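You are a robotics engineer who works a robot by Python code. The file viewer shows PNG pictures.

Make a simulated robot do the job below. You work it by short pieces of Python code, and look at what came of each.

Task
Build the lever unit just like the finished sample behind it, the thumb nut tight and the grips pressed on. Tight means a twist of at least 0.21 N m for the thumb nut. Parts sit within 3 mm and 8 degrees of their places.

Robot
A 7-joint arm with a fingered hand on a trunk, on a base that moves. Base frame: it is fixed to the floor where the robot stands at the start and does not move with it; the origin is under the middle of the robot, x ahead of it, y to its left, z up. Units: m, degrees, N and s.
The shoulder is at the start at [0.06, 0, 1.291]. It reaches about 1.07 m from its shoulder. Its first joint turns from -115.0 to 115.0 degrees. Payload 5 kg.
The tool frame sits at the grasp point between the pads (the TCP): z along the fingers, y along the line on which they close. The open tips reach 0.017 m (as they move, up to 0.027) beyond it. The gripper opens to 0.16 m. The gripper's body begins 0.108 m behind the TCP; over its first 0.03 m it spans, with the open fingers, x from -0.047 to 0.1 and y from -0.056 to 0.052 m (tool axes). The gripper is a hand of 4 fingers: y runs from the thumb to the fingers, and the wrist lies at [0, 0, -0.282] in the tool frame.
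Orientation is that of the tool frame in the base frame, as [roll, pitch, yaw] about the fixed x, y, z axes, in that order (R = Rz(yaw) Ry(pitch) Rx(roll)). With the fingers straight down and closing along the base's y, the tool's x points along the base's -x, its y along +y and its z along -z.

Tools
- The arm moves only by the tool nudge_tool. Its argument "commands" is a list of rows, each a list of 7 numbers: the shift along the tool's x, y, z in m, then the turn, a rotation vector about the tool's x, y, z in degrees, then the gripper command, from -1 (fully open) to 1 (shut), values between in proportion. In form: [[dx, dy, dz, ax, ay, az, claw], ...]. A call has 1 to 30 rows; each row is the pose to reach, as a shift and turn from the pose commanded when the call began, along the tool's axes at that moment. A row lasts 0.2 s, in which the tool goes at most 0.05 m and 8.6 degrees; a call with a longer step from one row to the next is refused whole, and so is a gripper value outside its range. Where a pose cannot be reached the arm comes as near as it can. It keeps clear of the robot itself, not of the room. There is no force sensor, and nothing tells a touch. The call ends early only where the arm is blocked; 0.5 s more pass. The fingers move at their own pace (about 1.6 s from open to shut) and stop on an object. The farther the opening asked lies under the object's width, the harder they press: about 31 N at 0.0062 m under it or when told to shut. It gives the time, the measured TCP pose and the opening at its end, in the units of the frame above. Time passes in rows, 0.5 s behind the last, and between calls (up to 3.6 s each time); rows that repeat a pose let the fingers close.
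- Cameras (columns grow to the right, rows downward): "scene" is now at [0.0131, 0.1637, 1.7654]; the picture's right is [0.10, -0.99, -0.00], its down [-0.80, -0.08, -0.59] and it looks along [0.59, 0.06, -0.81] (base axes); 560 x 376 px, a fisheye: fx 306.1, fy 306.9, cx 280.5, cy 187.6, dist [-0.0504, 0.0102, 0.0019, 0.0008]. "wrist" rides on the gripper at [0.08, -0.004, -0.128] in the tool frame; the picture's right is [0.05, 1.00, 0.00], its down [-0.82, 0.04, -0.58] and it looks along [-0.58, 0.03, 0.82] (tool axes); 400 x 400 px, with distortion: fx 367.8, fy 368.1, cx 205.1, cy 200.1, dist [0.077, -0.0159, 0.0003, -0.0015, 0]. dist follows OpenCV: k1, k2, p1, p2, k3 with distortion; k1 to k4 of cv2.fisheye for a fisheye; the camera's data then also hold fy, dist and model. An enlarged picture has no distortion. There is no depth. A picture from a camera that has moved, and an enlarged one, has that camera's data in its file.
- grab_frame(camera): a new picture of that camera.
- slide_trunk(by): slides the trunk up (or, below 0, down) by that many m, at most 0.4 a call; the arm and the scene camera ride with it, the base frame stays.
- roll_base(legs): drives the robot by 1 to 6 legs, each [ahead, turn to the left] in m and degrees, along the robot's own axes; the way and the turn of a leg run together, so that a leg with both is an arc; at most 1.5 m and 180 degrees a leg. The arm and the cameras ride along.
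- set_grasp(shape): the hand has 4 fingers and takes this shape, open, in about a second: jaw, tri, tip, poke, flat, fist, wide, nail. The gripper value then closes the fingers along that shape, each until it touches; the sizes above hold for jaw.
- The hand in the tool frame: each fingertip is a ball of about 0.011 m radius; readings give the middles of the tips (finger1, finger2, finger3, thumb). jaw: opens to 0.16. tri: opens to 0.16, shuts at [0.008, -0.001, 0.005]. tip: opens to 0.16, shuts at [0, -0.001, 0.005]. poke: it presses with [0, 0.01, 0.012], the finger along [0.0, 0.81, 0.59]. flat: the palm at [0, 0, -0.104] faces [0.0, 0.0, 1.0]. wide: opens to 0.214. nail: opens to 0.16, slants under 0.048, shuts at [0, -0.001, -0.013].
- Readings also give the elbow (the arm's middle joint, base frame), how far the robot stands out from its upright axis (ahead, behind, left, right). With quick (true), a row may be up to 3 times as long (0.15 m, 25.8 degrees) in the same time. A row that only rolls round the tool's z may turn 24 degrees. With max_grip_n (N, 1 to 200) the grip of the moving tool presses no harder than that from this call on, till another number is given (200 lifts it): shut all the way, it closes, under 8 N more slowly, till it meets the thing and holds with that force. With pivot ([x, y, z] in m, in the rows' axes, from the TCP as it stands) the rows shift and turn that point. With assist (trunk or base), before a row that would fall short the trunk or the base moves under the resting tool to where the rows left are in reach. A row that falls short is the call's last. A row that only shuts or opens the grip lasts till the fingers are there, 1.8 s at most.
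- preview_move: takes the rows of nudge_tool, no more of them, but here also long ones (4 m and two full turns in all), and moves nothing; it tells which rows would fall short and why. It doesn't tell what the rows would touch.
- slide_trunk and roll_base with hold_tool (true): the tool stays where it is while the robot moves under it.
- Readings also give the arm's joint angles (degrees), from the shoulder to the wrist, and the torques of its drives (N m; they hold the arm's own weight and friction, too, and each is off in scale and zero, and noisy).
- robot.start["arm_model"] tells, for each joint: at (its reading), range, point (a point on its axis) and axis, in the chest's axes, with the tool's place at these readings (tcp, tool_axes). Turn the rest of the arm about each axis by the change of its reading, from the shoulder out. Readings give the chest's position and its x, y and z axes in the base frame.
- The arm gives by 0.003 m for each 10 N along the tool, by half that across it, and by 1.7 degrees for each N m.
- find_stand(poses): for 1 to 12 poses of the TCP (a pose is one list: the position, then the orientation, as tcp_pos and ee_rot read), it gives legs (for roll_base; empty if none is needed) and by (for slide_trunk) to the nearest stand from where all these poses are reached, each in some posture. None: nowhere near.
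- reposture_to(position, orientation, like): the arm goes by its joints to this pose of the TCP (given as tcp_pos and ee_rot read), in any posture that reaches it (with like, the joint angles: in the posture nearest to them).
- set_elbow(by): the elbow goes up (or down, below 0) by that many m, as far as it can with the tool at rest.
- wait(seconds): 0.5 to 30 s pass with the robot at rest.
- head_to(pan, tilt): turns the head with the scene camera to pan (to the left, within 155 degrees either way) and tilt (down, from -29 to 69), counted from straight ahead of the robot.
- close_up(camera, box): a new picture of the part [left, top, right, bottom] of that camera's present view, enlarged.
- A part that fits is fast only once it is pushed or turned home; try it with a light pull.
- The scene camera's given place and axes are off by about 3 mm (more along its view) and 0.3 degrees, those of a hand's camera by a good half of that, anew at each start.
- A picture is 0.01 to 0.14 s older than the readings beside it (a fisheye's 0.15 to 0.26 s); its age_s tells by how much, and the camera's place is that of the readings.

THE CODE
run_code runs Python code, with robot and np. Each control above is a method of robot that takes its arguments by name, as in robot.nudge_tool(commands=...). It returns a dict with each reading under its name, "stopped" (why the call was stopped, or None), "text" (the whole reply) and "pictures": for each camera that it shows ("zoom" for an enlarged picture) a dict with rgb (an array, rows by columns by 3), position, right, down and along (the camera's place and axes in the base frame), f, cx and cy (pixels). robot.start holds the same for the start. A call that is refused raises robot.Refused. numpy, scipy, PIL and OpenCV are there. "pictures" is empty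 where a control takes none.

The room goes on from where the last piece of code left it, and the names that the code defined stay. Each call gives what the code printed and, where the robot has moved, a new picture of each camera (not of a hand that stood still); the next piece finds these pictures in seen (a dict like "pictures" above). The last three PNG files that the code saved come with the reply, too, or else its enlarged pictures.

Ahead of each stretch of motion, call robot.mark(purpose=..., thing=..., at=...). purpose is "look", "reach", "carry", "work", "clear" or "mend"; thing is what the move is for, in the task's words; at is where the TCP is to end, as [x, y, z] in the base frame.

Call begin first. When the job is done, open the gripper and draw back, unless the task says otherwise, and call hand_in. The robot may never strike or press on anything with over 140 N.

Request:
begin()

```text
The code runs in /workdir/runs/start0.
t: 0.0
tcp_pos: [0.1402, -0.4654, 1.1023]
ee_rot: [-180.0, 0.0, -180.0]
width: 0.1599
shape: jaw
fingertips: [[0.03, 0.09, 0.0075], [-0.0002, 0.0902, 0.0068], [-0.0305, 0.0901, 0.0068], [0.0, -0.0921, 0.0033]]
joint angles: [43.0, 26.3, -44.0, 115.9, 10.2, 55.1, 154.0]
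joint torques: [-0.21, -27.61, -3.84, -7.36, -0.04, 0.07, 0.0]
elbow: [0.1828, -0.1529, 1.6226]
trunk travel left (down, up): [-0.9, 0.09]
robot x, y, heading: [-0.002, -0.0022, 0.0]
stands out: [0.302, 0.302, 0.345, 0.573]
chest position: [0.0003, 0.0001, 1.2907]
chest axes: [[1.0, 0.0, 0.0], [0.0, 1.0, 0.0001], [0.0, -0.0001, 1.0]]
head pan, tilt: [5.7, 53.7]
at 0 s; pictures: scene, wrist
```

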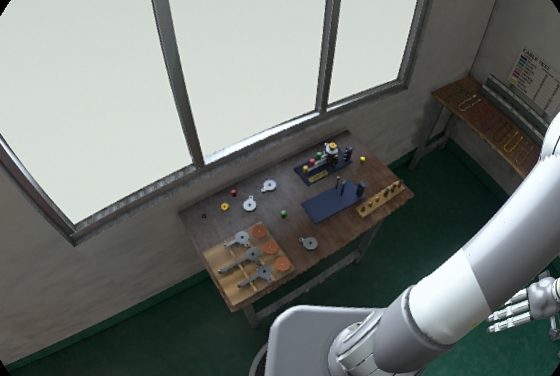

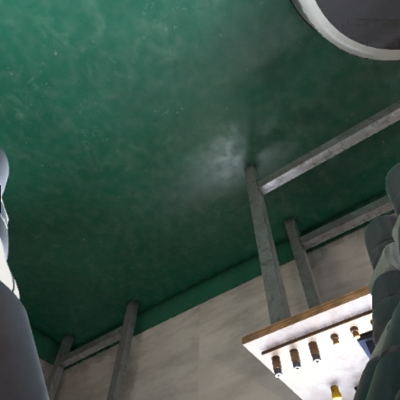

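```python
import numpy as np, cv2
from PIL import Image
print(robot.start.keys())
print(robot.start['arm_model'])
p=robot.start['pictures']['scene']
print({k:v for k,v in p.items() if k!='rgb'})
def cu(box,name,cam='scene'):
    r=robot.close_up(camera=cam,box=box)
    z=r['pictures']['zoom']
    Image.fromarray(z['rgb']).save(name)
    return z
z1=cu([170,115,430,325],'a.png')
z2=cu([285,130,375,195],'b.png')
z3=cu([295,165,410,235],'c.png')
print({k:v for k,v in z1.items() if k!='rgb'}, z1['rgb'].shape)
```

```text
dict_keys(['stopped', 'text', 't', 'tcp_pos', 'ee_rot', 'width', 'shape', 'fingertips', 'joint angles', 'joint torques', 'elbow', 'trunk travel left (down, up)', 'robot x, y, heading', 'stands out', 'chest position', 'chest axes', 'head pan, tilt', 'pictures', 'arm_model'])
{'at': [43.02, 26.33, -43.99, 115.94, 10.21, 55.11, 154.04], 'range': [[-112.0, 112.0], [-18.0, 155.0], [-147.0, 147.0], [2.0, 147.0], [-164.0, 164.0], [-164.0, 164.0], [-172.0, 172.0]], 'point': [[0.06, 0.0001, -0.0999], [0.06, 0.0001, 0.0001], [0.0976, -0.035, 0.1041], [0.1853, -0.1544, 0.3342], [0.1787, -0.2721, 0.2751], [0.1402, -0.4646, 0.0936], [0.1402, -0.4646, 0.0236]], 'axis': [[0.0, -0.0001, -1.0], [0.6823, 0.7311, -0.0001], [0.3243, -0.3026, 0.8963], [0.946, 0.1013, -0.308], [-0.144, -0.7199, -0.679], [0.7787, -0.3791, -0.4998], [0.0003, -0.0002, -1.0]], 'slides': [False, False, False, False, False, False, False], 'tcp': [0.1403, -0.4646, -0.1881], 'tool_axes': [[-1.0, 0.0, -0.0003], [0.0, 1.0, -0.0002], [0.0003, -0.0002, -1.0]]}
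{'position': array([0.0131, 0.1637, 1.7654]), 'right': array([ 9.95e-02, -9.95e-01, -1.00e-04]), 'down': array([-0.8015, -0.0801, -0.5926]), 'along': array([ 0.5896,  0.059 , -0.8055]), 'f': 306.1, 'cx': 280.5, 'cy': 187.6, 'fy': 306.9, 'dist': array([-0.0504,  0.0102,  0.0019,  0.0008]), 'model': 'fisheye', 'age_s': 0.237}
{'position': array([0.0131, 0.1637, 1.7654]), 'right': array([ 9.95e-02, -9.95e-01, -1.00e-04]), 'down': array([-0.8015, -0.0801, -0.5926]), 'along': array([ 0.5896,  0.059 , -0.8055]), 'f': 556.1, 'cx': 230.6, 'cy': 203.4, 'age_s': 0.237} (560, 560, 3)
at 0 s; pictures: a.png, b.png, c.png
```

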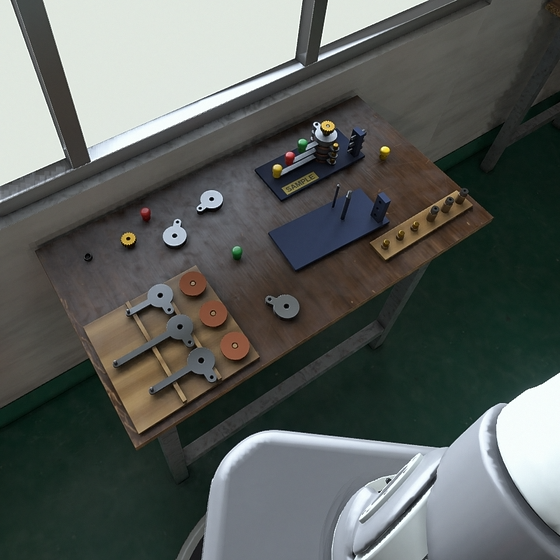

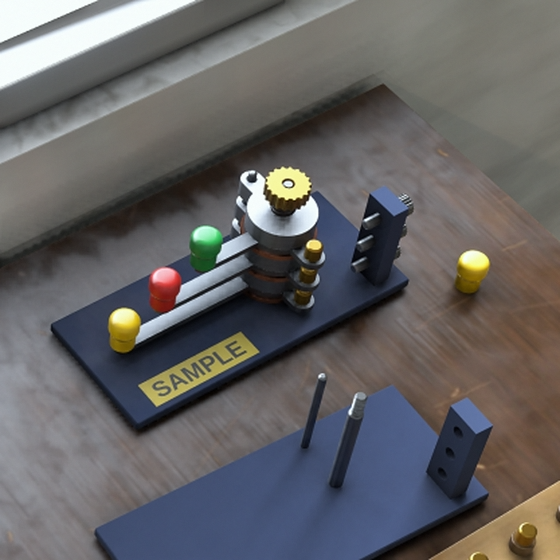

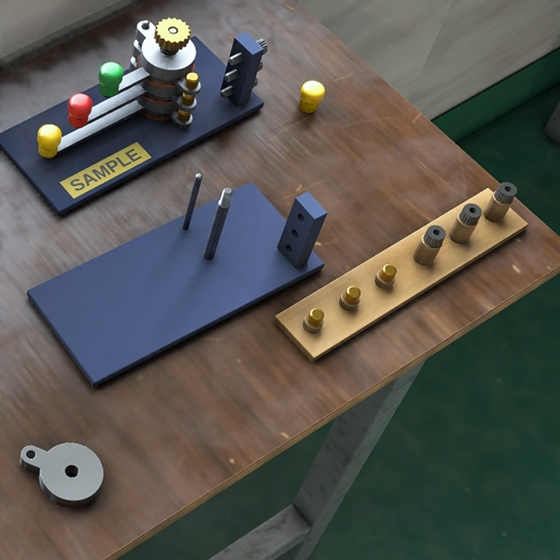

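```python
z4=cu([312,135,362,175],'a.png')
z5=cu([195,215,300,315],'b.png')
z6=cu([195,170,295,230],'c.png')
print(z4['f'],z5['f'],z6['f'])
```

```text
2089.0 1481.6 1655.8
at 0 s; pictures: a.png, b.png, c.png
```

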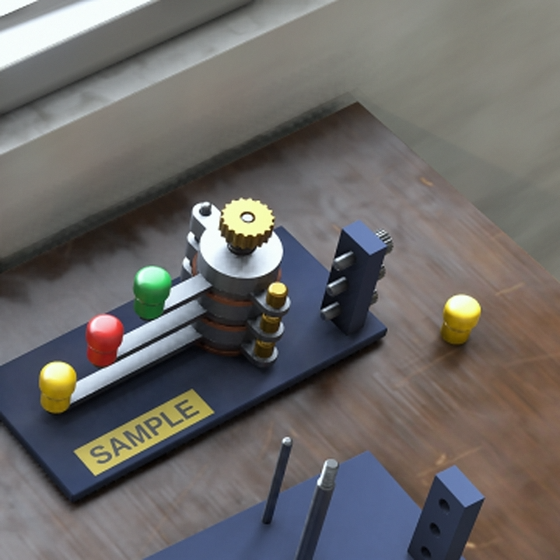

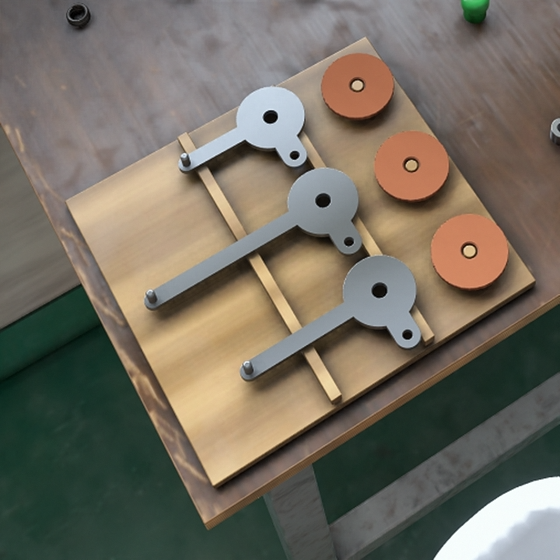

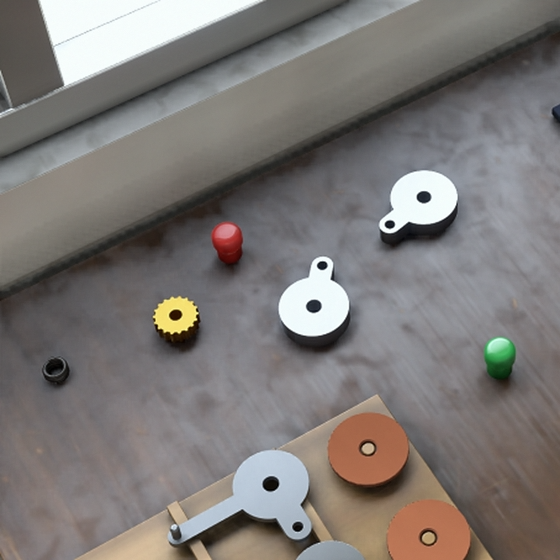

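```python
def ray(z,u,v):
    d=z['along']+z['right']*(u-z['cx'])/z['f']+z['down']*(v-z['cy'])/z.get('fy',z['f'])
    return d/np.linalg.norm(d)
def onz(z,u,v,h):
    d=ray(z,u,v); return z['position']+d*(h-z['position'][2])/d[2]
def proj(z,P):
    q=np.asarray(P,float)-z['position']
    w=q@z['along']
    return np.stack([z['cx']+z['f']*(q@z['right'])/w, z['cy']+z.get('fy',z['f'])*(q@z['down'])/w],-1)
np.set_printoptions(precision=4,suppress=True)
print('legs',onz(z1,180,480,0),onz(z1,380,347,0))
for h in (0.7,0.75,0.8,0.85,0.9):
    print(h,[onz(z1,u,v,h)[:2] for u,v in [(35,249),(358,96),(494,218),(138,447)]], onz(z1,165,430,h-0.03))
za=cu([215,280,275,340],'a.png')
zb=cu([340,170,400,230],'b.png')
zc=cu([300,165,360,225],'c.png')
```

```text
legs [0.3049 0.3397 0.    ] [ 0.767  -0.2581  0.    ]
0.7 [array([0.623 , 0.6657]), array([ 1.1958, -0.0729]), array([ 0.812, -0.374]), array([0.2351, 0.3534])] [0.276  0.3141 0.67  ]
0.75 [array([0.5943, 0.6421]), array([ 1.1403, -0.0618]), array([ 0.7745, -0.3487]), array([0.2247, 0.3445])] [0.264  0.3072 0.72  ]
0.8 [array([0.5657, 0.6186]), array([ 1.0848, -0.0507]), array([ 0.737 , -0.3235]), array([0.2143, 0.3356])] [0.252  0.3004 0.77  ]
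0.85 [array([0.5371, 0.595 ]), array([ 1.0293, -0.0396]), array([ 0.6995, -0.2983]), array([0.2038, 0.3267])] [0.24   0.2935 0.82  ]
0.9 [array([0.5085, 0.5715]), array([ 0.9738, -0.0285]), array([ 0.662, -0.273]), array([0.1934, 0.3178])] [0.228  0.2866 0.87  ]
at 0 s; pictures: a.png, b.png, c.png
```

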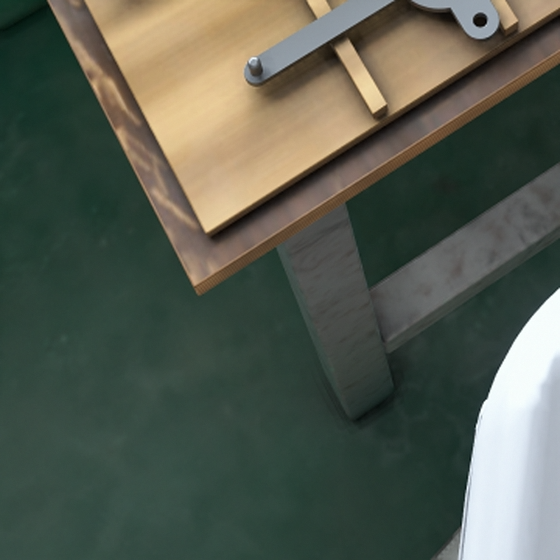

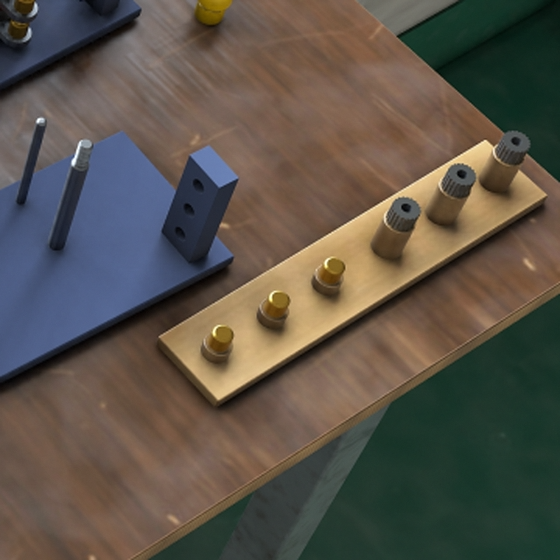

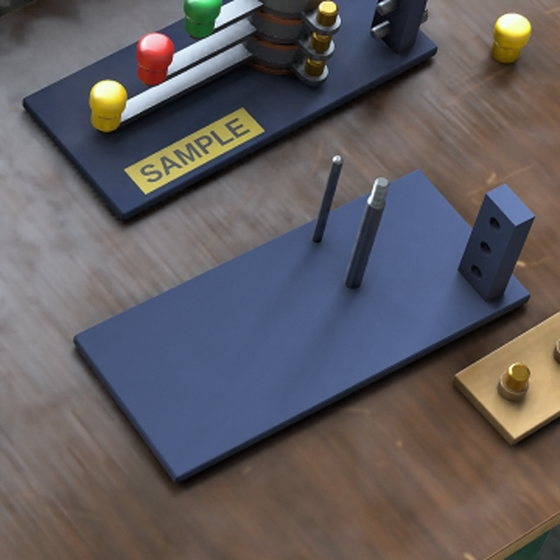

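```python
h=0.72
c=[onz(z1,u,v,h) for u,v in [(35,249),(358,96),(494,218),(138,447)]]
uu=(c[2]-c[3])+(c[1]-c[0]); uu/=np.linalg.norm(uu); nn=np.array([-uu[1],uu[0],0])
print(uu,nn,np.degrees(np.arctan2(nn[1],nn[0])))
def un(p): return np.array([p@uu,p@nn,p[2]])
for q in c: print('corner',un(q))
items=dict(spring=(88,258,.01),nut=(128,239,.015),red=(146,213,.02),green=(237,251,.02),yellow=(385,151,.02),sp1=(210,199,.012),sp2=(175,236,.012),sp3=(286,306,.012),
 d1=(192,283,.025),d2=(212,313,.025),d3=(234,346,.025),ls=(160,296,.025),ll=(180,327,.025),lm=(201,361,.025),shaft=(343,219,.01),post=(377,219,.01),n1=(386,243,.025),n3=(415,225,.025),a1=(434,210,.04),a3=(465,191,.04),samp=(326,160,.01))
P0={}
for k,(u,v,dz) in items.items():
    P0[k]=onz(z1,u,v,h+dz); print(k,P0[k],un(P0[k]))
zd=cu([320,138,360,178],'a.png')
ze=cu([235,225,295,285],'b.png')
```

```text
[ 0.6171 -0.7869  0.    ] [0.7869 0.6171 0.    ] 38.10750081227597
corner [-0.139   0.8862  0.72  ]
corner [0.7782 0.8812 0.72  ]
corner [0.7782 0.4025 0.72  ]
corner [-0.1327  0.3976  0.72  ]
spring [0.595  0.5309 0.73  ] [-0.0505  0.7958  0.73  ]
nut [0.6483 0.4538 0.735 ] [0.043  0.7902 0.735 ]
red [0.7178 0.4264 0.74  ] [0.1075 0.828  0.74  ]
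green [0.6384 0.2124 0.74  ] [0.2268 0.6334 0.74  ]
yellow [ 0.9606 -0.1231  0.74  ] [0.6897 0.6799 0.74  ]
sp1 [0.7774 0.2882 0.732 ] [0.253  0.7896 0.732 ]
sp2 [0.6682 0.3528 0.732 ] [0.1348 0.7435 0.732 ]
sp3 [0.5233 0.1017 0.732 ] [0.2429 0.4745 0.732 ]
d1 [0.5494 0.2973 0.745 ] [0.1051 0.6158 0.745 ]
d2 [0.487  0.2483 0.745 ] [0.1051 0.5364 0.745 ]
d3 [0.4231 0.1982 0.745 ] [0.1051 0.4552 0.745 ]
ls [0.5136 0.3578 0.745 ] [0.0354 0.625  0.745 ]
ll [0.4512 0.3071 0.745 ] [0.0368 0.5446 0.745 ]
lm [0.3875 0.2573 0.745 ] [0.0367 0.4637 0.745 ]
shaft [ 0.7526 -0.0181  0.73  ] [0.4787 0.5811 0.73  ]
post [ 0.7603 -0.0947  0.73  ] [0.5437 0.5398 0.73  ]
n1 [ 0.6876 -0.1068  0.745 ] [0.5084 0.4751 0.745 ]
n3 [ 0.7415 -0.1738  0.745 ] [0.5944 0.4762 0.745 ]
a1 [ 0.7759 -0.2148  0.76  ] [0.6478 0.478  0.76  ]
a3 [ 0.8372 -0.2914  0.76  ] [0.7459 0.4789 0.76  ]
samp [0.9257 0.0199 0.73  ] [0.5556 0.7407 0.73  ]
at 0 s; pictures: a.png, b.png
```

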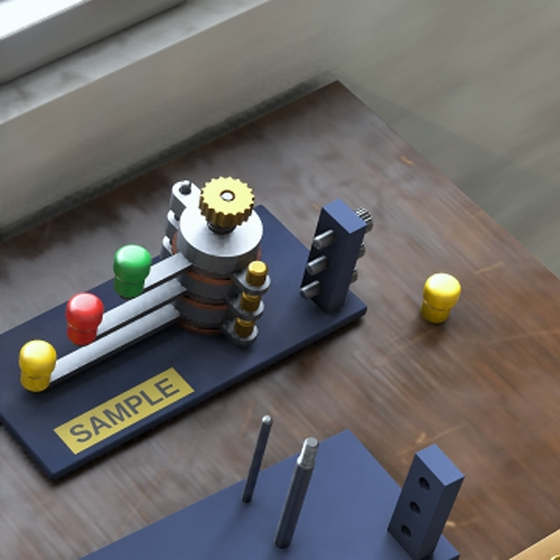

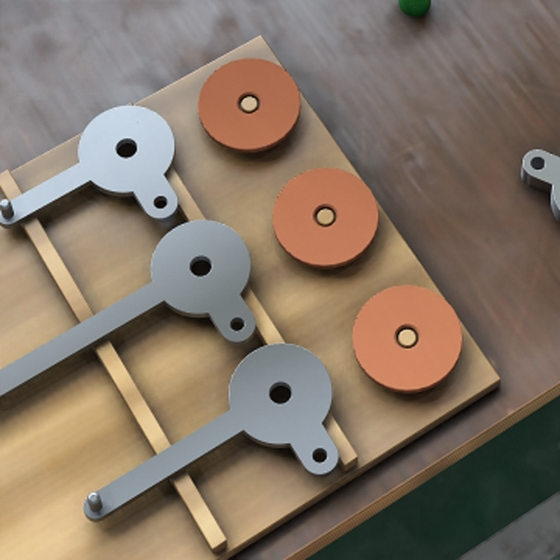

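```python
import pickle,os
def fproj(c,P):
    q=np.asarray(P,float)-c['position']
    x,y,w=q@c['right'],q@c['down'],q@c['along']
    if c.get('model')=='fisheye':
        r=np.hypot(x,y); th=np.arctan2(r,w); k=c['dist']
        td=th*(1+k[0]*th**2+k[1]*th**4+k[2]*th**6+k[3]*th**8)
        return np.array([c['cx']+c['f']*td*x/r,c['cy']+c['fy']*td*y/r])
    a,b=x/w,y/w; r2=a*a+b*b; k=c['dist']
    s=1+k[0]*r2+k[1]*r2*r2
    return np.array([c['cx']+c['f']*(a*s+2*k[2]*a*b+k[3]*(r2+2*a*a)),c['cy']+c['fy']*(b*s+k[2]*(r2+2*b*b)+2*k[3]*a*b)])
def look(P,half=30,cam='scene',name=None,c=None):
    if c is None: c=robot.grab_frame(camera=cam)['pictures'][cam]
    u,v=fproj(c,P); H,W=c['rgb'].shape[:2]
    u=np.clip(u,half,W-half); v=np.clip(v,half,H-half)
    z=robot.close_up(camera=cam,box=[int(round(u-half)),int(round(v-half)),int(round(u+half)),int(round(v+half))])['pictures']['zoom']
    if name: Image.fromarray(z['rgb']).save(name)
    return z
c0=robot.grab_frame(camera='scene')['pictures']['scene']
V0={k:look(P0[k],30,c=c0) for k in P0}
robot.mark(purpose='reach',thing='lever unit parts on the table',at=[0.14,-0.465,0.93])
r=robot.slide_trunk(by=-0.17)
print(r['text'])
c1=robot.grab_frame(camera='scene')['pictures']['scene']
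V1={k:look(P0[k],30,c=c1) for k in P0}
def pair(a,b,name):
    Image.fromarray(np.hstack([a['rgb'],b['rgb']])).save(name)
pair(V0['shaft'],V1['shaft'],'a.png'); pair(V0['samp'],V1['samp'],'b.png'); pair(V0['sp2'],V1['sp2'],'c.png')
```

```text
t: 2.6
tcp_pos: [0.1403, -0.4655, 0.9333]
ee_rot: [-180.0, 0.0, -180.0]
width: 0.1599
shape: jaw
fingertips: [[0.03, 0.09, 0.0075], [-0.0002, 0.0902, 0.0068], [-0.0305, 0.0901, 0.0068], [0.0, -0.0921, 0.0033]]
joint angles: [43.2, 26.3, -43.7, 115.9, 10.1, 55.1, 154.2]
joint torques: [0.84, -27.33, -3.43, -7.18, 0.12, 0.0, 0.06]
elbow: [0.1872, -0.1541, 1.4536]
trunk travel left (down, up): [-0.73, 0.26]
robot x, y, heading: [-0.002, -0.0022, 0.0]
stands out: [0.302, 0.302, 0.345, 0.573]
chest position: [0.0002, 0.0002, 1.1215]
chest axes: [[1.0, 0.0, -0.0001], [0.0, 1.0, 0.0002], [0.0001, -0.0002, 1.0]]
head pan, tilt: [5.7, 53.7]
at 3 s; pictures: scene, wrist, a.png, b.png, c.png
```

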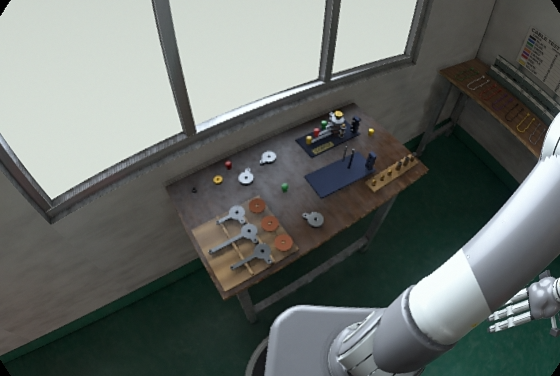

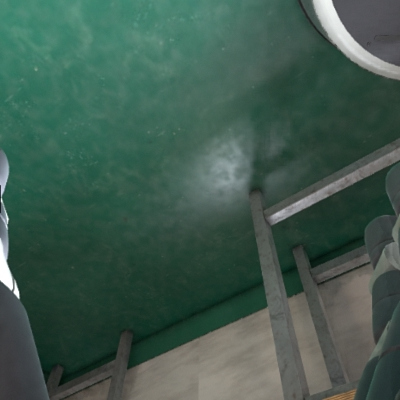

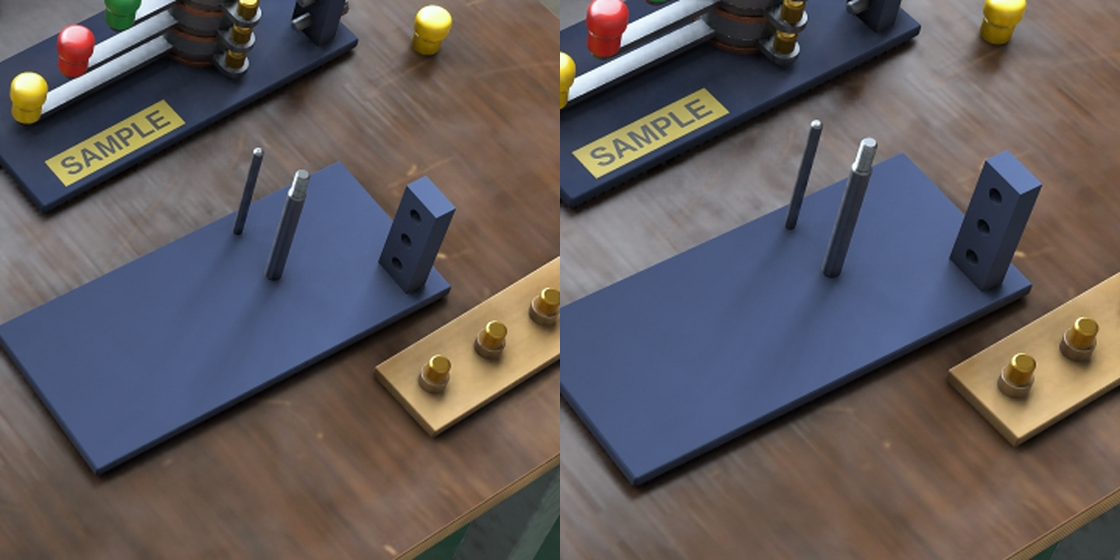

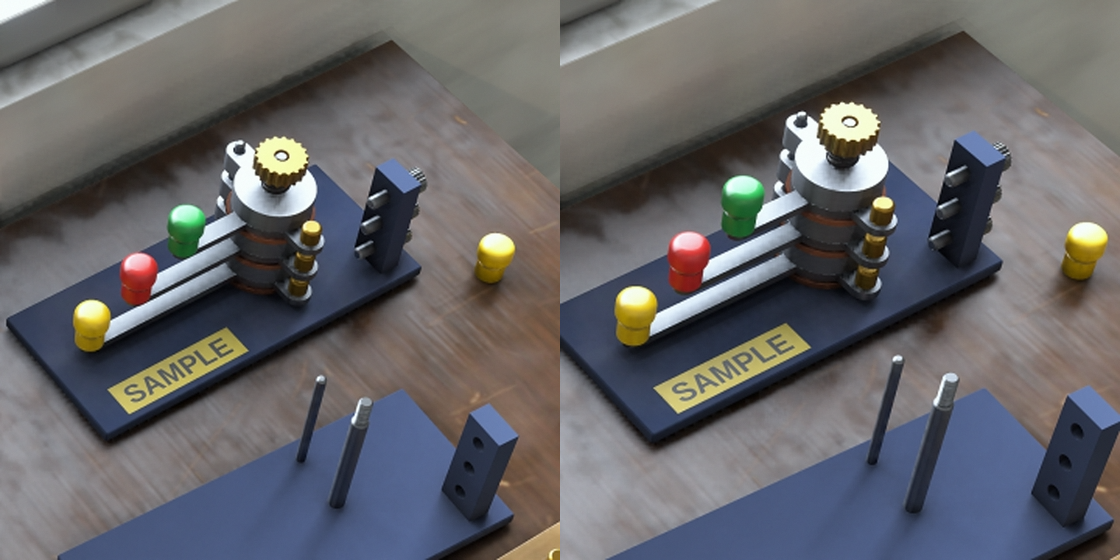

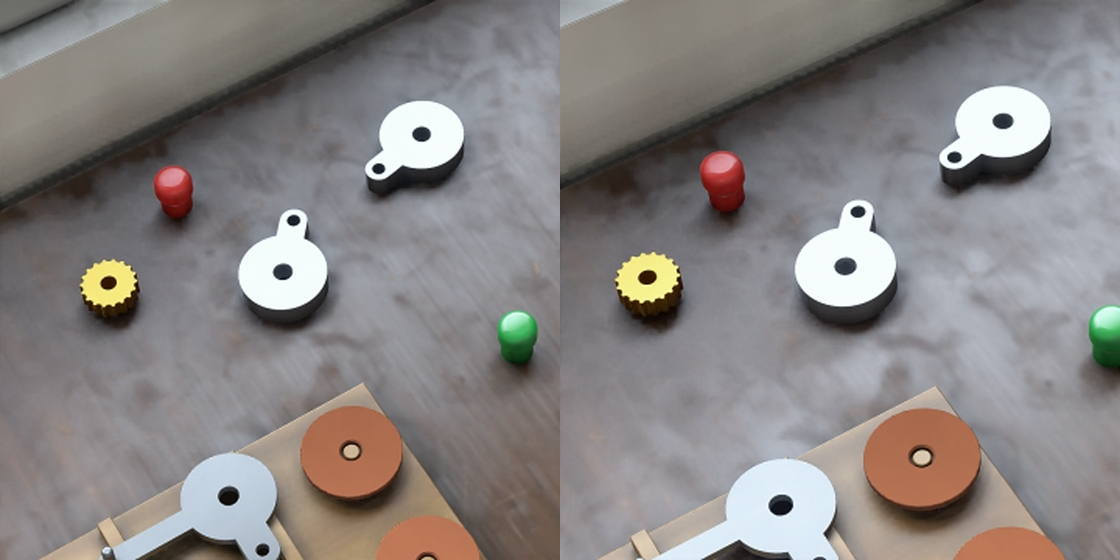

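```python
def tri(obs):
    A=np.zeros((3,3)); b=np.zeros(3)
    for z,u,v in obs:
        d=ray(z,u,v); M=np.eye(3)-np.outer(d,d); w=1.0
        A+=M*w; b+=M@z['position']*w
    P=np.linalg.solve(A,b)
    return P,[np.round(proj(z,P)-[u,v],1) for z,u,v in obs]
for nm,k,a,b in [('shaft top','shaft',(302,174),(869,143)),('shaft bot','shaft',(273,276),(831,273)),('plate c','shaft',(98,470),(636,481)),('plate c2','shaft',(450,287),(1030,286)),('table c','samp',(390,41),(964,32)),('nut top','samp',(281,156),(850,122)),('sp2','sp2',(283,271),(845,266)),('sp1','sp2',(422,134),(1003,121)),('nut','sp2',(108,283),(647,277)),('d1','sp2',(351,451),(922,457)),('ls','sp2',(228,495),(781,505))]:
    P,e=tri([(V0[k],*a),(V1[k],b[0]-560,b[1])]); print(nm,P,un(P),e)
```

```text
shaft top [ 0.7197 -0.0092  0.8739] [0.4514 0.5606 0.8739] [array([2.1, 0.7]), array([-2.3, -0.8])]
shaft bot [ 0.7171 -0.0084  0.7814] [0.4491 0.5591 0.7814] [array([1.7, 0.6]), array([-1.8, -0.7])]
plate c [0.5849 0.0869 0.7729] [0.2926 0.5139 0.7729] [array([1.9, 0.5]), array([-2. , -0.6])]
plate c2 [ 0.7237 -0.1103  0.7754] [0.5334 0.5014 0.7754] [array([1.4, 0.6]), array([-1.5, -0.8])]
table c [ 1.1167 -0.0547  0.7732] [0.7322 0.8449 0.7732] [array([2.4, 0.6]), array([-2.6, -0.8])]
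nut top [0.8957 0.0356 0.8774] [0.5248 0.7268 0.8774] [array([2. , 0.5]), array([-2.1, -0.6])]
sp2 [0.6397 0.3446 0.7798] [0.1236 0.716  0.7798] [array([ 1.3, -0.1]), array([-1.3, -0. ])]
sp1 [0.74   0.2779 0.7836] [0.2381 0.7538 0.7836] [array([1.4, 0.1]), array([-1.4, -0.2])]
nut [0.6185 0.439  0.7857] [0.0362 0.7576 0.7857] [array([ 1.6, -0.3]), array([-1.6,  0.2])]
d1 [0.5274 0.2896 0.7865] [0.0976 0.5937 0.7865] [array([ 1.9, -0.1]), array([-2.1,  0. ])]
ls [0.4979 0.3504 0.7821] [0.0316 0.608  0.7821] [array([ 1.9, -0.3]), array([-2. ,  0.3])]
at 3 s; pictures: none, as the robot has not moved
```

```python
from scipy.spatial.transform import Rotation as Rot
from scipy.optimize import least_squares
AM=robot.start['arm_model']
AXs=np.array(AM['axis']); AXs/=np.linalg.norm(AXs,axis=1)[:,None]; PTs=np.array(AM['point']); Q0=np.array(AM['at']); RNG=np.array(AM['range'])
def fk(q,full=False):
    R=np.eye(3); t=np.zeros(3); pts=[]
    for i in range(7):
        pts.append(R@PTs[i]+t)
        Ri=Rot.from_rotvec(AXs[i]*np.radians(q[i]-Q0[i])).as_matrix()
        t=t+R@(PTs[i]-Ri@PTs[i]); R=R@Ri
    p=R@np.array(AM['tcp'])+t; Rt=R@np.array(AM['tool_axes']).T
    return (p,Rt,np.array(pts)) if full else (p,Rt)
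def Rz(a): return Rot.from_euler('z',a,degrees=True).as_matrix()
def Rdown(az):
    x=np.array([np.cos(np.radians(az)),np.sin(np.radians(az)),0]); z=np.array([0,0,-1.]); return np.column_stack([x,np.cross(z,x),z])
def ik(p,R,q0,chest,heading,w=0.002):
    pc=Rz(-heading)@(np.array(p)-chest); Rc=Rz(-heading)@R
    def f(q):
        a,b=fk(q); return np.r_[(a-pc)*10,Rot.from_matrix(b@Rc.T).as_rotvec(),w*np.radians(q-q0)]
    s=least_squares(f,np.clip(q0,RNG[:,0]+.1,RNG[:,1]-.1),bounds=(RNG[:,0],RNG[:,1]))
    return s.x,np.linalg.norm(s.fun[:3])/10,np.degrees(np.linalg.norm(s.fun[3:6]))
def W(u,n,z): return uu*u+nn*n+np.array([0,0,z])
chest=W(0.272,0.039,1.1215); hd=33
q0=np.array([0,40,0,90,0,50,0.])
for k,p in dict(spring=(-0.055,0.765,.78),red=(0.1,0.795,.79),yellow=(.65,.655,.79),shaft=(.45,.56,.88),d3=(.1,.44,.79),a3=(.7,.46,.81)).items():
    for az in (0,90,180):
        q,e1,e2=ik(W(*p),Rdown(38+az),q0,chest,hd); print(k,az,q.round(0),round(e1,4),round(e2,1))
```

```text
spring 0 [-39.  72. -18.  47.  -1.  75.  88.] 0.0 0.0
spring 90 [-33.  71.  -4.  47. -16.  73.   5.] 0.0 0.0
spring 180 [-28.  71.   8.  47. -29.  73. -80.] 0.0 0.0
red 0 [-29.  66. -19.  58.   2.  69.  76.] 0.0 0.0
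red 90 [-21.  65.  -3.  58. -16.  67.  -5.] 0.0 0.0
red 180 [-14.  65.  11.  58. -30.  68. -88.] 0.0 0.0
yellow 0 [ 17.  59. -19.  74.   5.  60.  28.] 0.0 0.0
yellow 90 [ 28.  57.  -1.  74. -15.  57. -49.] 0.0 0.0
yellow 180 [  37.   58.   14.   74.  -32.   59. -130.] 0.0 0.0
shaft 0 [ -4.  30. -24. 113.   6.  47.  42.] 0.0 0.0
shaft 90 [ 15.  28.  -1. 113. -11.  45. -32.] 0.0 0.0
shaft 180 [  32.   29.   20.  113.  -27.   46. -110.] 0.0 0.0
d3 0 [-54.  33. -23. 132.  31.  24.  78.] 0.0 0.0
d3 90 [-34.  30.  -2. 132.  -2.  20.  19.] 0.0 0.0
d3 180 [-15.  32.  19. 132. -36.  23. -41.] 0.0 0.0
a3 0 [ 28.  44. -21. 101.  11.  45.  11.] 0.0 0.0
a3 90 [ 45.  42.   1. 101. -13.  43. -59.] 0.0 0.0
a3 180 [  59.   44.   19.  101.  -33.   45. -135.] 0.0 0.0
at 3 s; pictures: none, as the robot has not moved
```

```python
robot.mark(purpose='reach',thing='lever unit parts on the table',at=[0.57,-0.5,0.93])
r=robot.roll_base(legs=[[0,-52],[0.23,0],[0.06,85]])
print(r['text'])
```

```text
t: 10.5
tcp_pos: [0.5552, -0.5121, 0.9331]
ee_rot: [180.0, 0.0, -148.3]
width: 0.1599
shape: jaw
fingertips: [[0.0303, 0.0893, 0.0057], [-0.0002, 0.0902, 0.0068], [-0.0305, 0.0901, 0.0068], [0.0, -0.0921, 0.0033]]
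joint angles: [43.1, 26.2, -43.9, 116.0, 10.1, 55.1, 154.2]
joint torques: [-0.2, -26.79, -4.07, -7.33, 0.0, 0.09, 0.1]
elbow: [0.4302, -0.2253, 1.4568]
trunk travel left (down, up): [-0.73, 0.26]
robot x, y, heading: [0.19, -0.191, 31.6]
stands out: [0.302, 0.302, 0.345, 0.573]
chest position: [0.1914, -0.19, 1.1205]
chest axes: [[0.8509, 0.5254, -0.0002], [-0.5254, 0.8509, 0.0001], [0.0002, 0.0, 1.0]]
head pan, tilt: [5.7, 53.7]
at 10 s; pictures: scene, wrist
```

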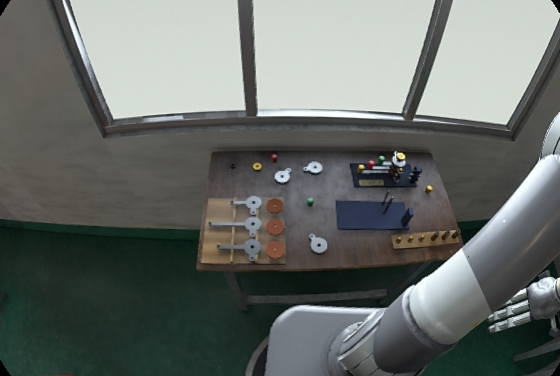

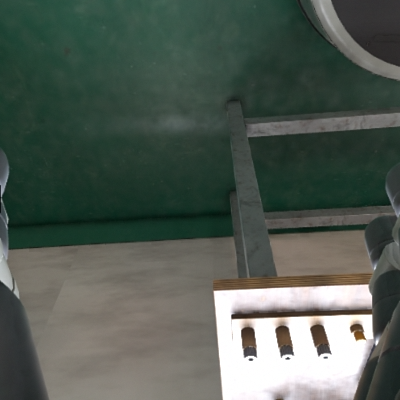

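```python
c2=robot.grab_frame(camera='scene')['pictures']['scene']
cam0=c0['position']
P1={k:cam0+(v-cam0)*(cam0[2]-(v[2]+0.05))/(cam0[2]-v[2]) for k,v in P0.items()}
V2={k:look(P1[k],30,c=c2) for k in P1}
zs=look(P1['samp']+[0,0,0.04],24,c=c2)
print(zs['f'])
def up(z,box,s,name=None):
    im=Image.fromarray(z['rgb']).crop(box); im=im.resize((int(im.width*s),int(im.height*s)),Image.BICUBIC)
    if name: im.save(name)
    return im
up(zs,(0,0,560,560),2,'a.png')
pair(V2['shaft'],V2['a1'],'b.png')
zw=robot.close_up(camera='wrist',box=[230,290,340,400])['pictures']['zoom']; Image.fromarray(zw['rgb']).save('c.png')
```

```text
2089.0
at 10 s; pictures: a.png, b.png, c.png
```

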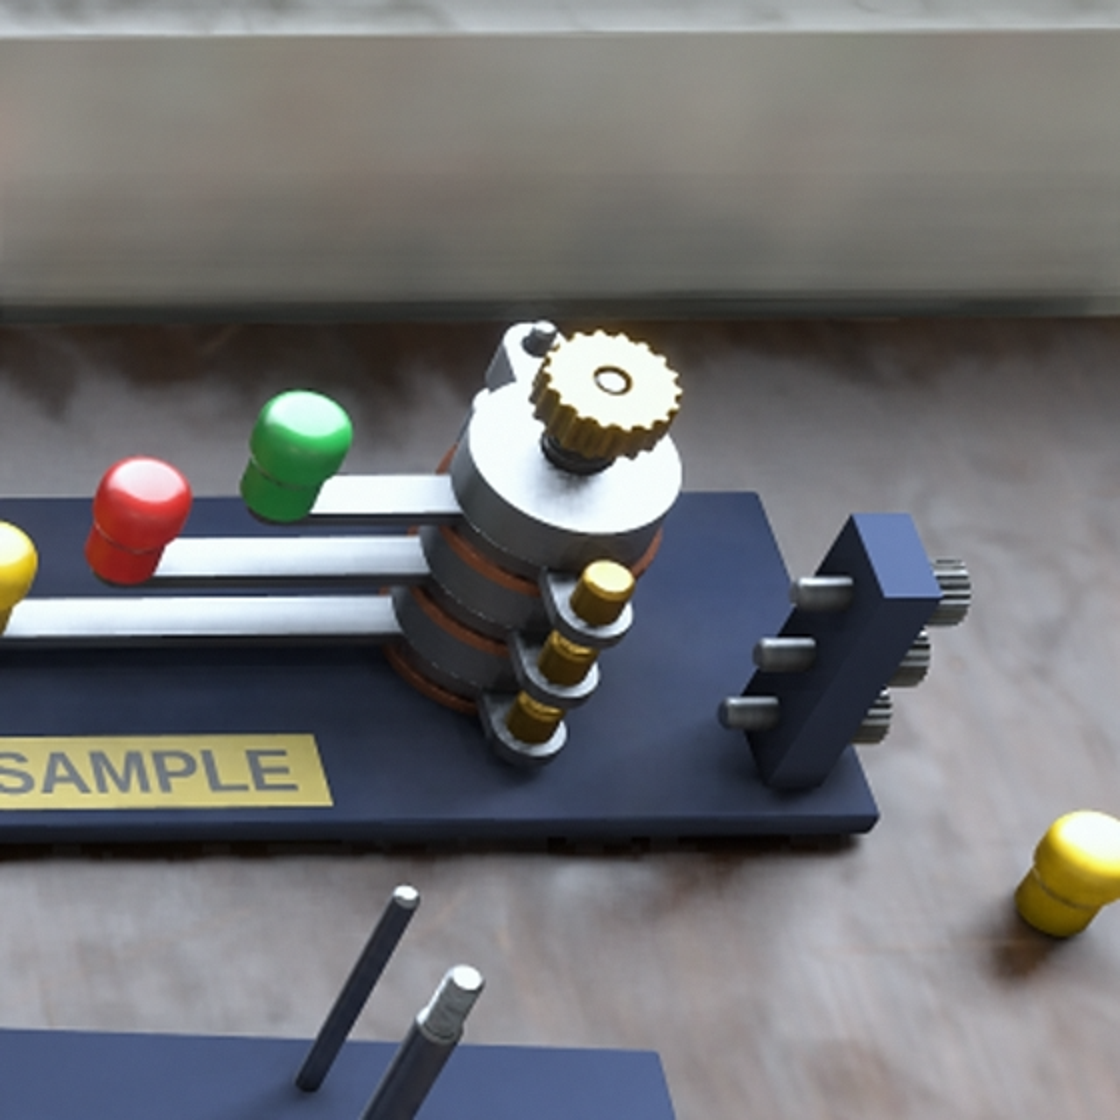

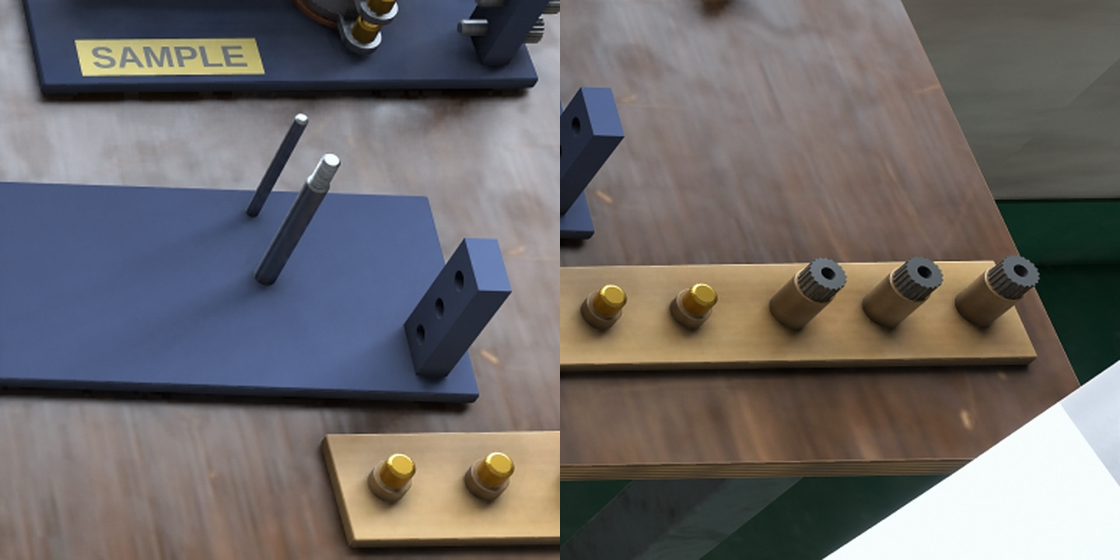

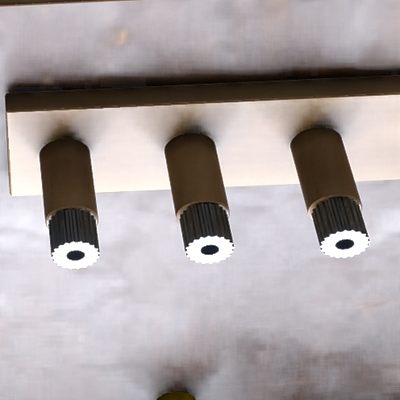

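```python
pair(V2['d2'],V2['ll'],'a.png')
pair(V2['nut'],V2['sp1'],'b.png')
pair(V2['sp3'],V2['samp'],'c.png')
```

```text
at 10 s; pictures: a.png, b.png, c.png
```

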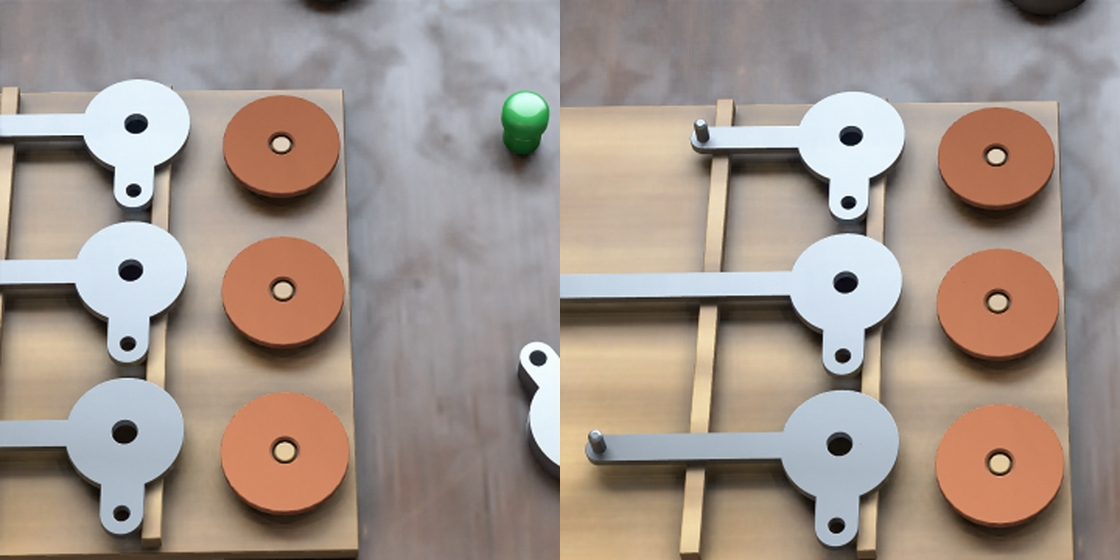

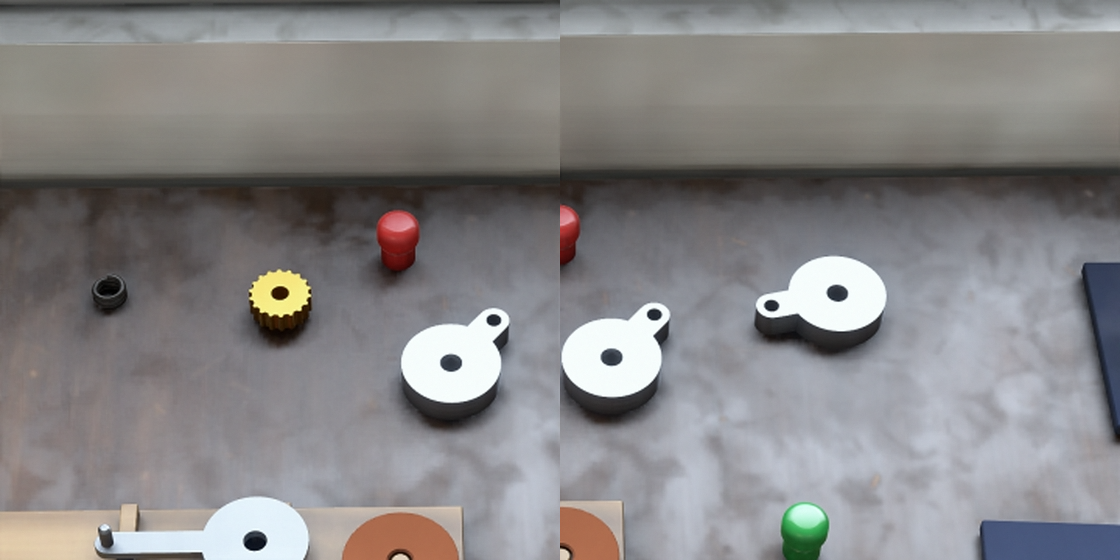

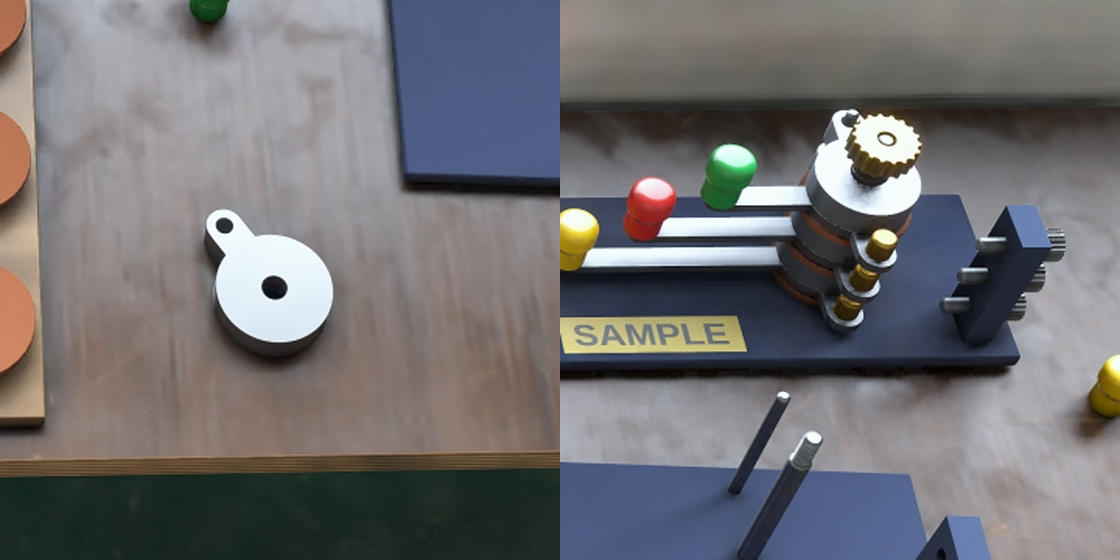

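```python
from scipy.ndimage import map_coordinates, gaussian_filter
def basis(nv):
    nv=np.array(nv,float); nv/=np.linalg.norm(nv)
    a=np.cross([0,1,0],nv) if abs(nv[2])>0.7 else np.cross([0,0,1],nv); a/=np.linalg.norm(a); return a,np.cross(nv,a),nv
def circ(C,r,nv=(0,0,1),th=None):
    a,b,_=basis(nv)
    if th is None: th=np.linspace(0,2*np.pi,90,endpoint=False)
    return np.asarray(C)+r*(np.outer(np.cos(th),a)+np.outer(np.sin(th),b))
def edges(z,pts,nrm,k,sig=0.8,pol=0):
    key='_g%.1f'%sig
    if key not in z: z[key]=gaussian_filter(z['rgb'].astype(float),(sig,sig,0))
    im=z[key]; s=np.arange(-k,k+.01,0.25)
    X=pts[:,None,:]+s[None,:,None]*nrm[:,None,:]
    pr=np.stack([map_coordinates(im[...,c],[X[...,1],X[...,0]],order=1,mode='nearest') for c in range(3)],-1)
    d=(pr[:,4:]-pr[:,:-4]); g=np.linalg.norm(d,axis=-1)
    if pol: g=np.maximum(d.sum(-1)*pol,0)/1.7
    ss=s[2:-2]; i=g.argmax(1); off=[]
    for j,ii in enumerate(i):
        lo,hi=max(ii-4,0),min(ii+5,len(ss)); w=np.maximum(g[j,lo:hi]-0.6*g[j,ii],0)+1e-9; off.append((ss[lo:hi]*w).sum()/w.sum())
    off=np.array(off); H,Wd=im.shape[:2]
    ok=(pts[:,0]>k)&(pts[:,0]<Wd-k)&(pts[:,1]>k)&(pts[:,1]<H-k)&(i>0)&(i<len(ss)-1)
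    return pts+off[:,None]*nrm,g.max(1)*ok
def fitc(z,C,r,ks=(6,3,2),nv=(0,0,1),fixr=False,th=None,pol=0,gmin=6):
    a,b,nv=basis(nv); C=np.array(C,float)
    if th is None: th=np.linspace(0,2*np.pi,120,endpoint=False)
    for k in ks:
        p=proj(z,circ(C,r,nv,th)); t=proj(z,circ(C,r,nv,th+.01))-p; nr=np.c_[t[:,1],-t[:,0]]; nr/=np.linalg.norm(nr,axis=1)[:,None]
        nr*=np.sign(((p-proj(z,C))*nr).sum(1))[:,None]
        e,g=edges(z,p,nr,k,pol=pol); m=g>gmin
        def f(x): return ((proj(z,circ(C+a*x[0]*1e-3+b*x[1]*1e-3,r+(0 if fixr else x[2]*1e-3),nv,th))-e)*nr).sum(1)[m]
        s=least_squares(f,[0,0,0],loss='cauchy',f_scale=max(0.4,k/8))
        C=C+a*s.x[0]*1e-3+b*s.x[1]*1e-3; r=r+(0 if fixr else s.x[2]*1e-3)
    return C,r,float(np.mean(np.abs(s.fun)<0.8)*m.mean())
def draw(z,curves,s=2,box=None,pts=()):
    im=cv2.resize(z['rgb'],None,fx=s,fy=s,interpolation=cv2.INTER_CUBIC).copy()
    for cv in curves:
        p=(proj(z,cv)+.5)*s-.5
        for q in p: 
            if np.all(np.abs(q)<1e4): cv2.circle(im,(int(round(q[0])),int(round(q[1]))),1,(255,0,255),-1)
    for P in pts:
        q=(proj(z,P)+.5)*s-.5; cv2.drawMarker(im,(int(round(q[0])),int(round(q[1]))),(0,255,255),cv2.MARKER_CROSS,9,1)
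    if box is not None: im=im[int(box[1]*s):int(box[3]*s),int(box[0]*s):int(box[2]*s)]
    return im
def save(name,*ims):
    H=max(i.shape[0] for i in ims)
    Image.fromarray(np.hstack([np.pad(i,((0,H-i.shape[0]),(0,0),(0,0))) for i in ims])).save(name)
init={'d1':('d2',281,144,.787,.024),'d2':('d2',283,289,.787,.024),'d3':('d2',285,451,.787,.024),'ls':('d2',136,123,.785,.022),'ll':('d2',131,270,.785,.022),'lm':('d2',125,431,.785,.022),
'sp2':('nut',451,362,.783,.022),'sp1':('sp1',277,293,.783,.022),'sp3':('sp3',274,287,.783,.022),'nut':('nut',280,293,.785,.014)}
OB=[]
for k,(v,a,b,hz,r0) in init.items():
    C=onz(V2[v],a,b,hz); out=[]
    for vi,V in enumerate((V0,V1,V2)):
        z=V[k]; Cc,rr,q=fitc(z,C,r0,ks=(14,8,4,2)); out.append((Cc,rr,q))
        OB.append((k,vi,z,proj(z,Cc),rr,q))
    print(k,[(o[0][:2],round(o[1],4),round(o[2],2)) for o in out])
```

```text
d1 [(array([0.5274, 0.2907]), np.float64(0.0269), 0.95), (array([0.5278, 0.2889]), np.float64(0.0269), 0.92), (array([0.5224, 0.2887]), np.float64(0.0268), 0.92)]
d2 [(array([0.4675, 0.2431]), np.float64(0.0268), 0.95), (array([0.4676, 0.2413]), np.float64(0.0268), 0.94), (array([0.4628, 0.2411]), np.float64(0.0268), 0.93)]
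d3 [(array([0.4078, 0.1957]), np.float64(0.0268), 0.94), (array([0.4078, 0.1938]), np.float64(0.0268), 0.94), (array([0.4032, 0.1936]), np.float64(0.0268), 0.97)]
ls [(array([0.496 , 0.3507]), np.float64(0.025), 0.82), (array([0.4966, 0.3492]), np.float64(0.025), 0.83), (array([0.491 , 0.3499]), np.float64(0.025), 0.82)]
ll [(array([0.4352, 0.3024]), np.float64(0.0251), 0.82), (array([0.4355, 0.3007]), np.float64(0.025), 0.82), (array([0.4302, 0.3014]), np.float64(0.025), 0.82)]
lm [(array([0.3744, 0.2541]), np.float64(0.0251), 0.77), (array([0.3746, 0.2523]), np.float64(0.0251), 0.8), (array([0.3696, 0.253 ]), np.float64(0.025), 0.82)]
sp2 [(array([0.6372, 0.345 ]), np.float64(0.0249), 0.91), (array([0.6373, 0.3433]), np.float64(0.0249), 0.91), (array([0.6317, 0.3422]), np.float64(0.0248), 0.91)]
sp1 [(array([0.7404, 0.2792]), np.float64(0.0249), 0.91), (array([0.7407, 0.2774]), np.float64(0.0249), 0.9), (array([0.7342, 0.2763]), np.float64(0.0248), 0.91)]
sp3 [(array([0.4983, 0.1044]), np.float64(0.0249), 0.88), (array([0.4979, 0.1024]), np.float64(0.0249), 0.88), (array([0.4934, 0.1013]), np.float64(0.0247), 0.9)]
nut [(array([0.619 , 0.4401]), np.float64(0.0146), 0.62), (array([0.6193, 0.4385]), np.float64(0.0145), 0.59), (array([0.6136, 0.4374]), np.float64(0.0145), 0.57)]
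at 10 s; pictures: none, as the robot has not moved
```

```python
robot.mark(purpose='reach',thing='first friction disc',at=[0.403,0.194,0.80])
r=robot.set_grasp(shape='tip')
print(r['text'])
cc=robot.grab_frame(camera='scene')['pictures']['scene']
zz=robot.close_up(camera='scene',box=[460,250,560,350])['pictures']['zoom']; save('a.png',zz['rgb'])
```

```text
t: 11.4
tcp_pos: [0.5552, -0.5121, 0.9331]
ee_rot: [180.0, 0.0, -148.3]
width: 0.1599
shape: tip
fingertips: [[0.03, 0.1183, -0.0084], [-0.0002, 0.0902, 0.0068], [-0.0302, 0.1178, -0.0086], [0.0002, -0.093, 0.0031]]
joint angles: [43.1, 26.3, -43.9, 116.0, 10.1, 55.1, 154.2]
joint torques: [0.33, -27.47, -3.83, -6.94, -0.07, 0.07, 0.07]
elbow: [0.4302, -0.2253, 1.4568]
trunk travel left (down, up): [-0.73, 0.26]
robot x, y, heading: [0.19, -0.191, 31.6]
stands out: [0.302, 0.302, 0.345, 0.573]
chest position: [0.1913, -0.1901, 1.1205]
chest axes: [[0.8508, 0.5254, 0.0], [-0.5254, 0.8508, 0.0001], [0.0001, -0.0001, 1.0]]
head pan, tilt: [5.7, 53.7]
at 11 s; pictures: scene, wrist, a.png
```

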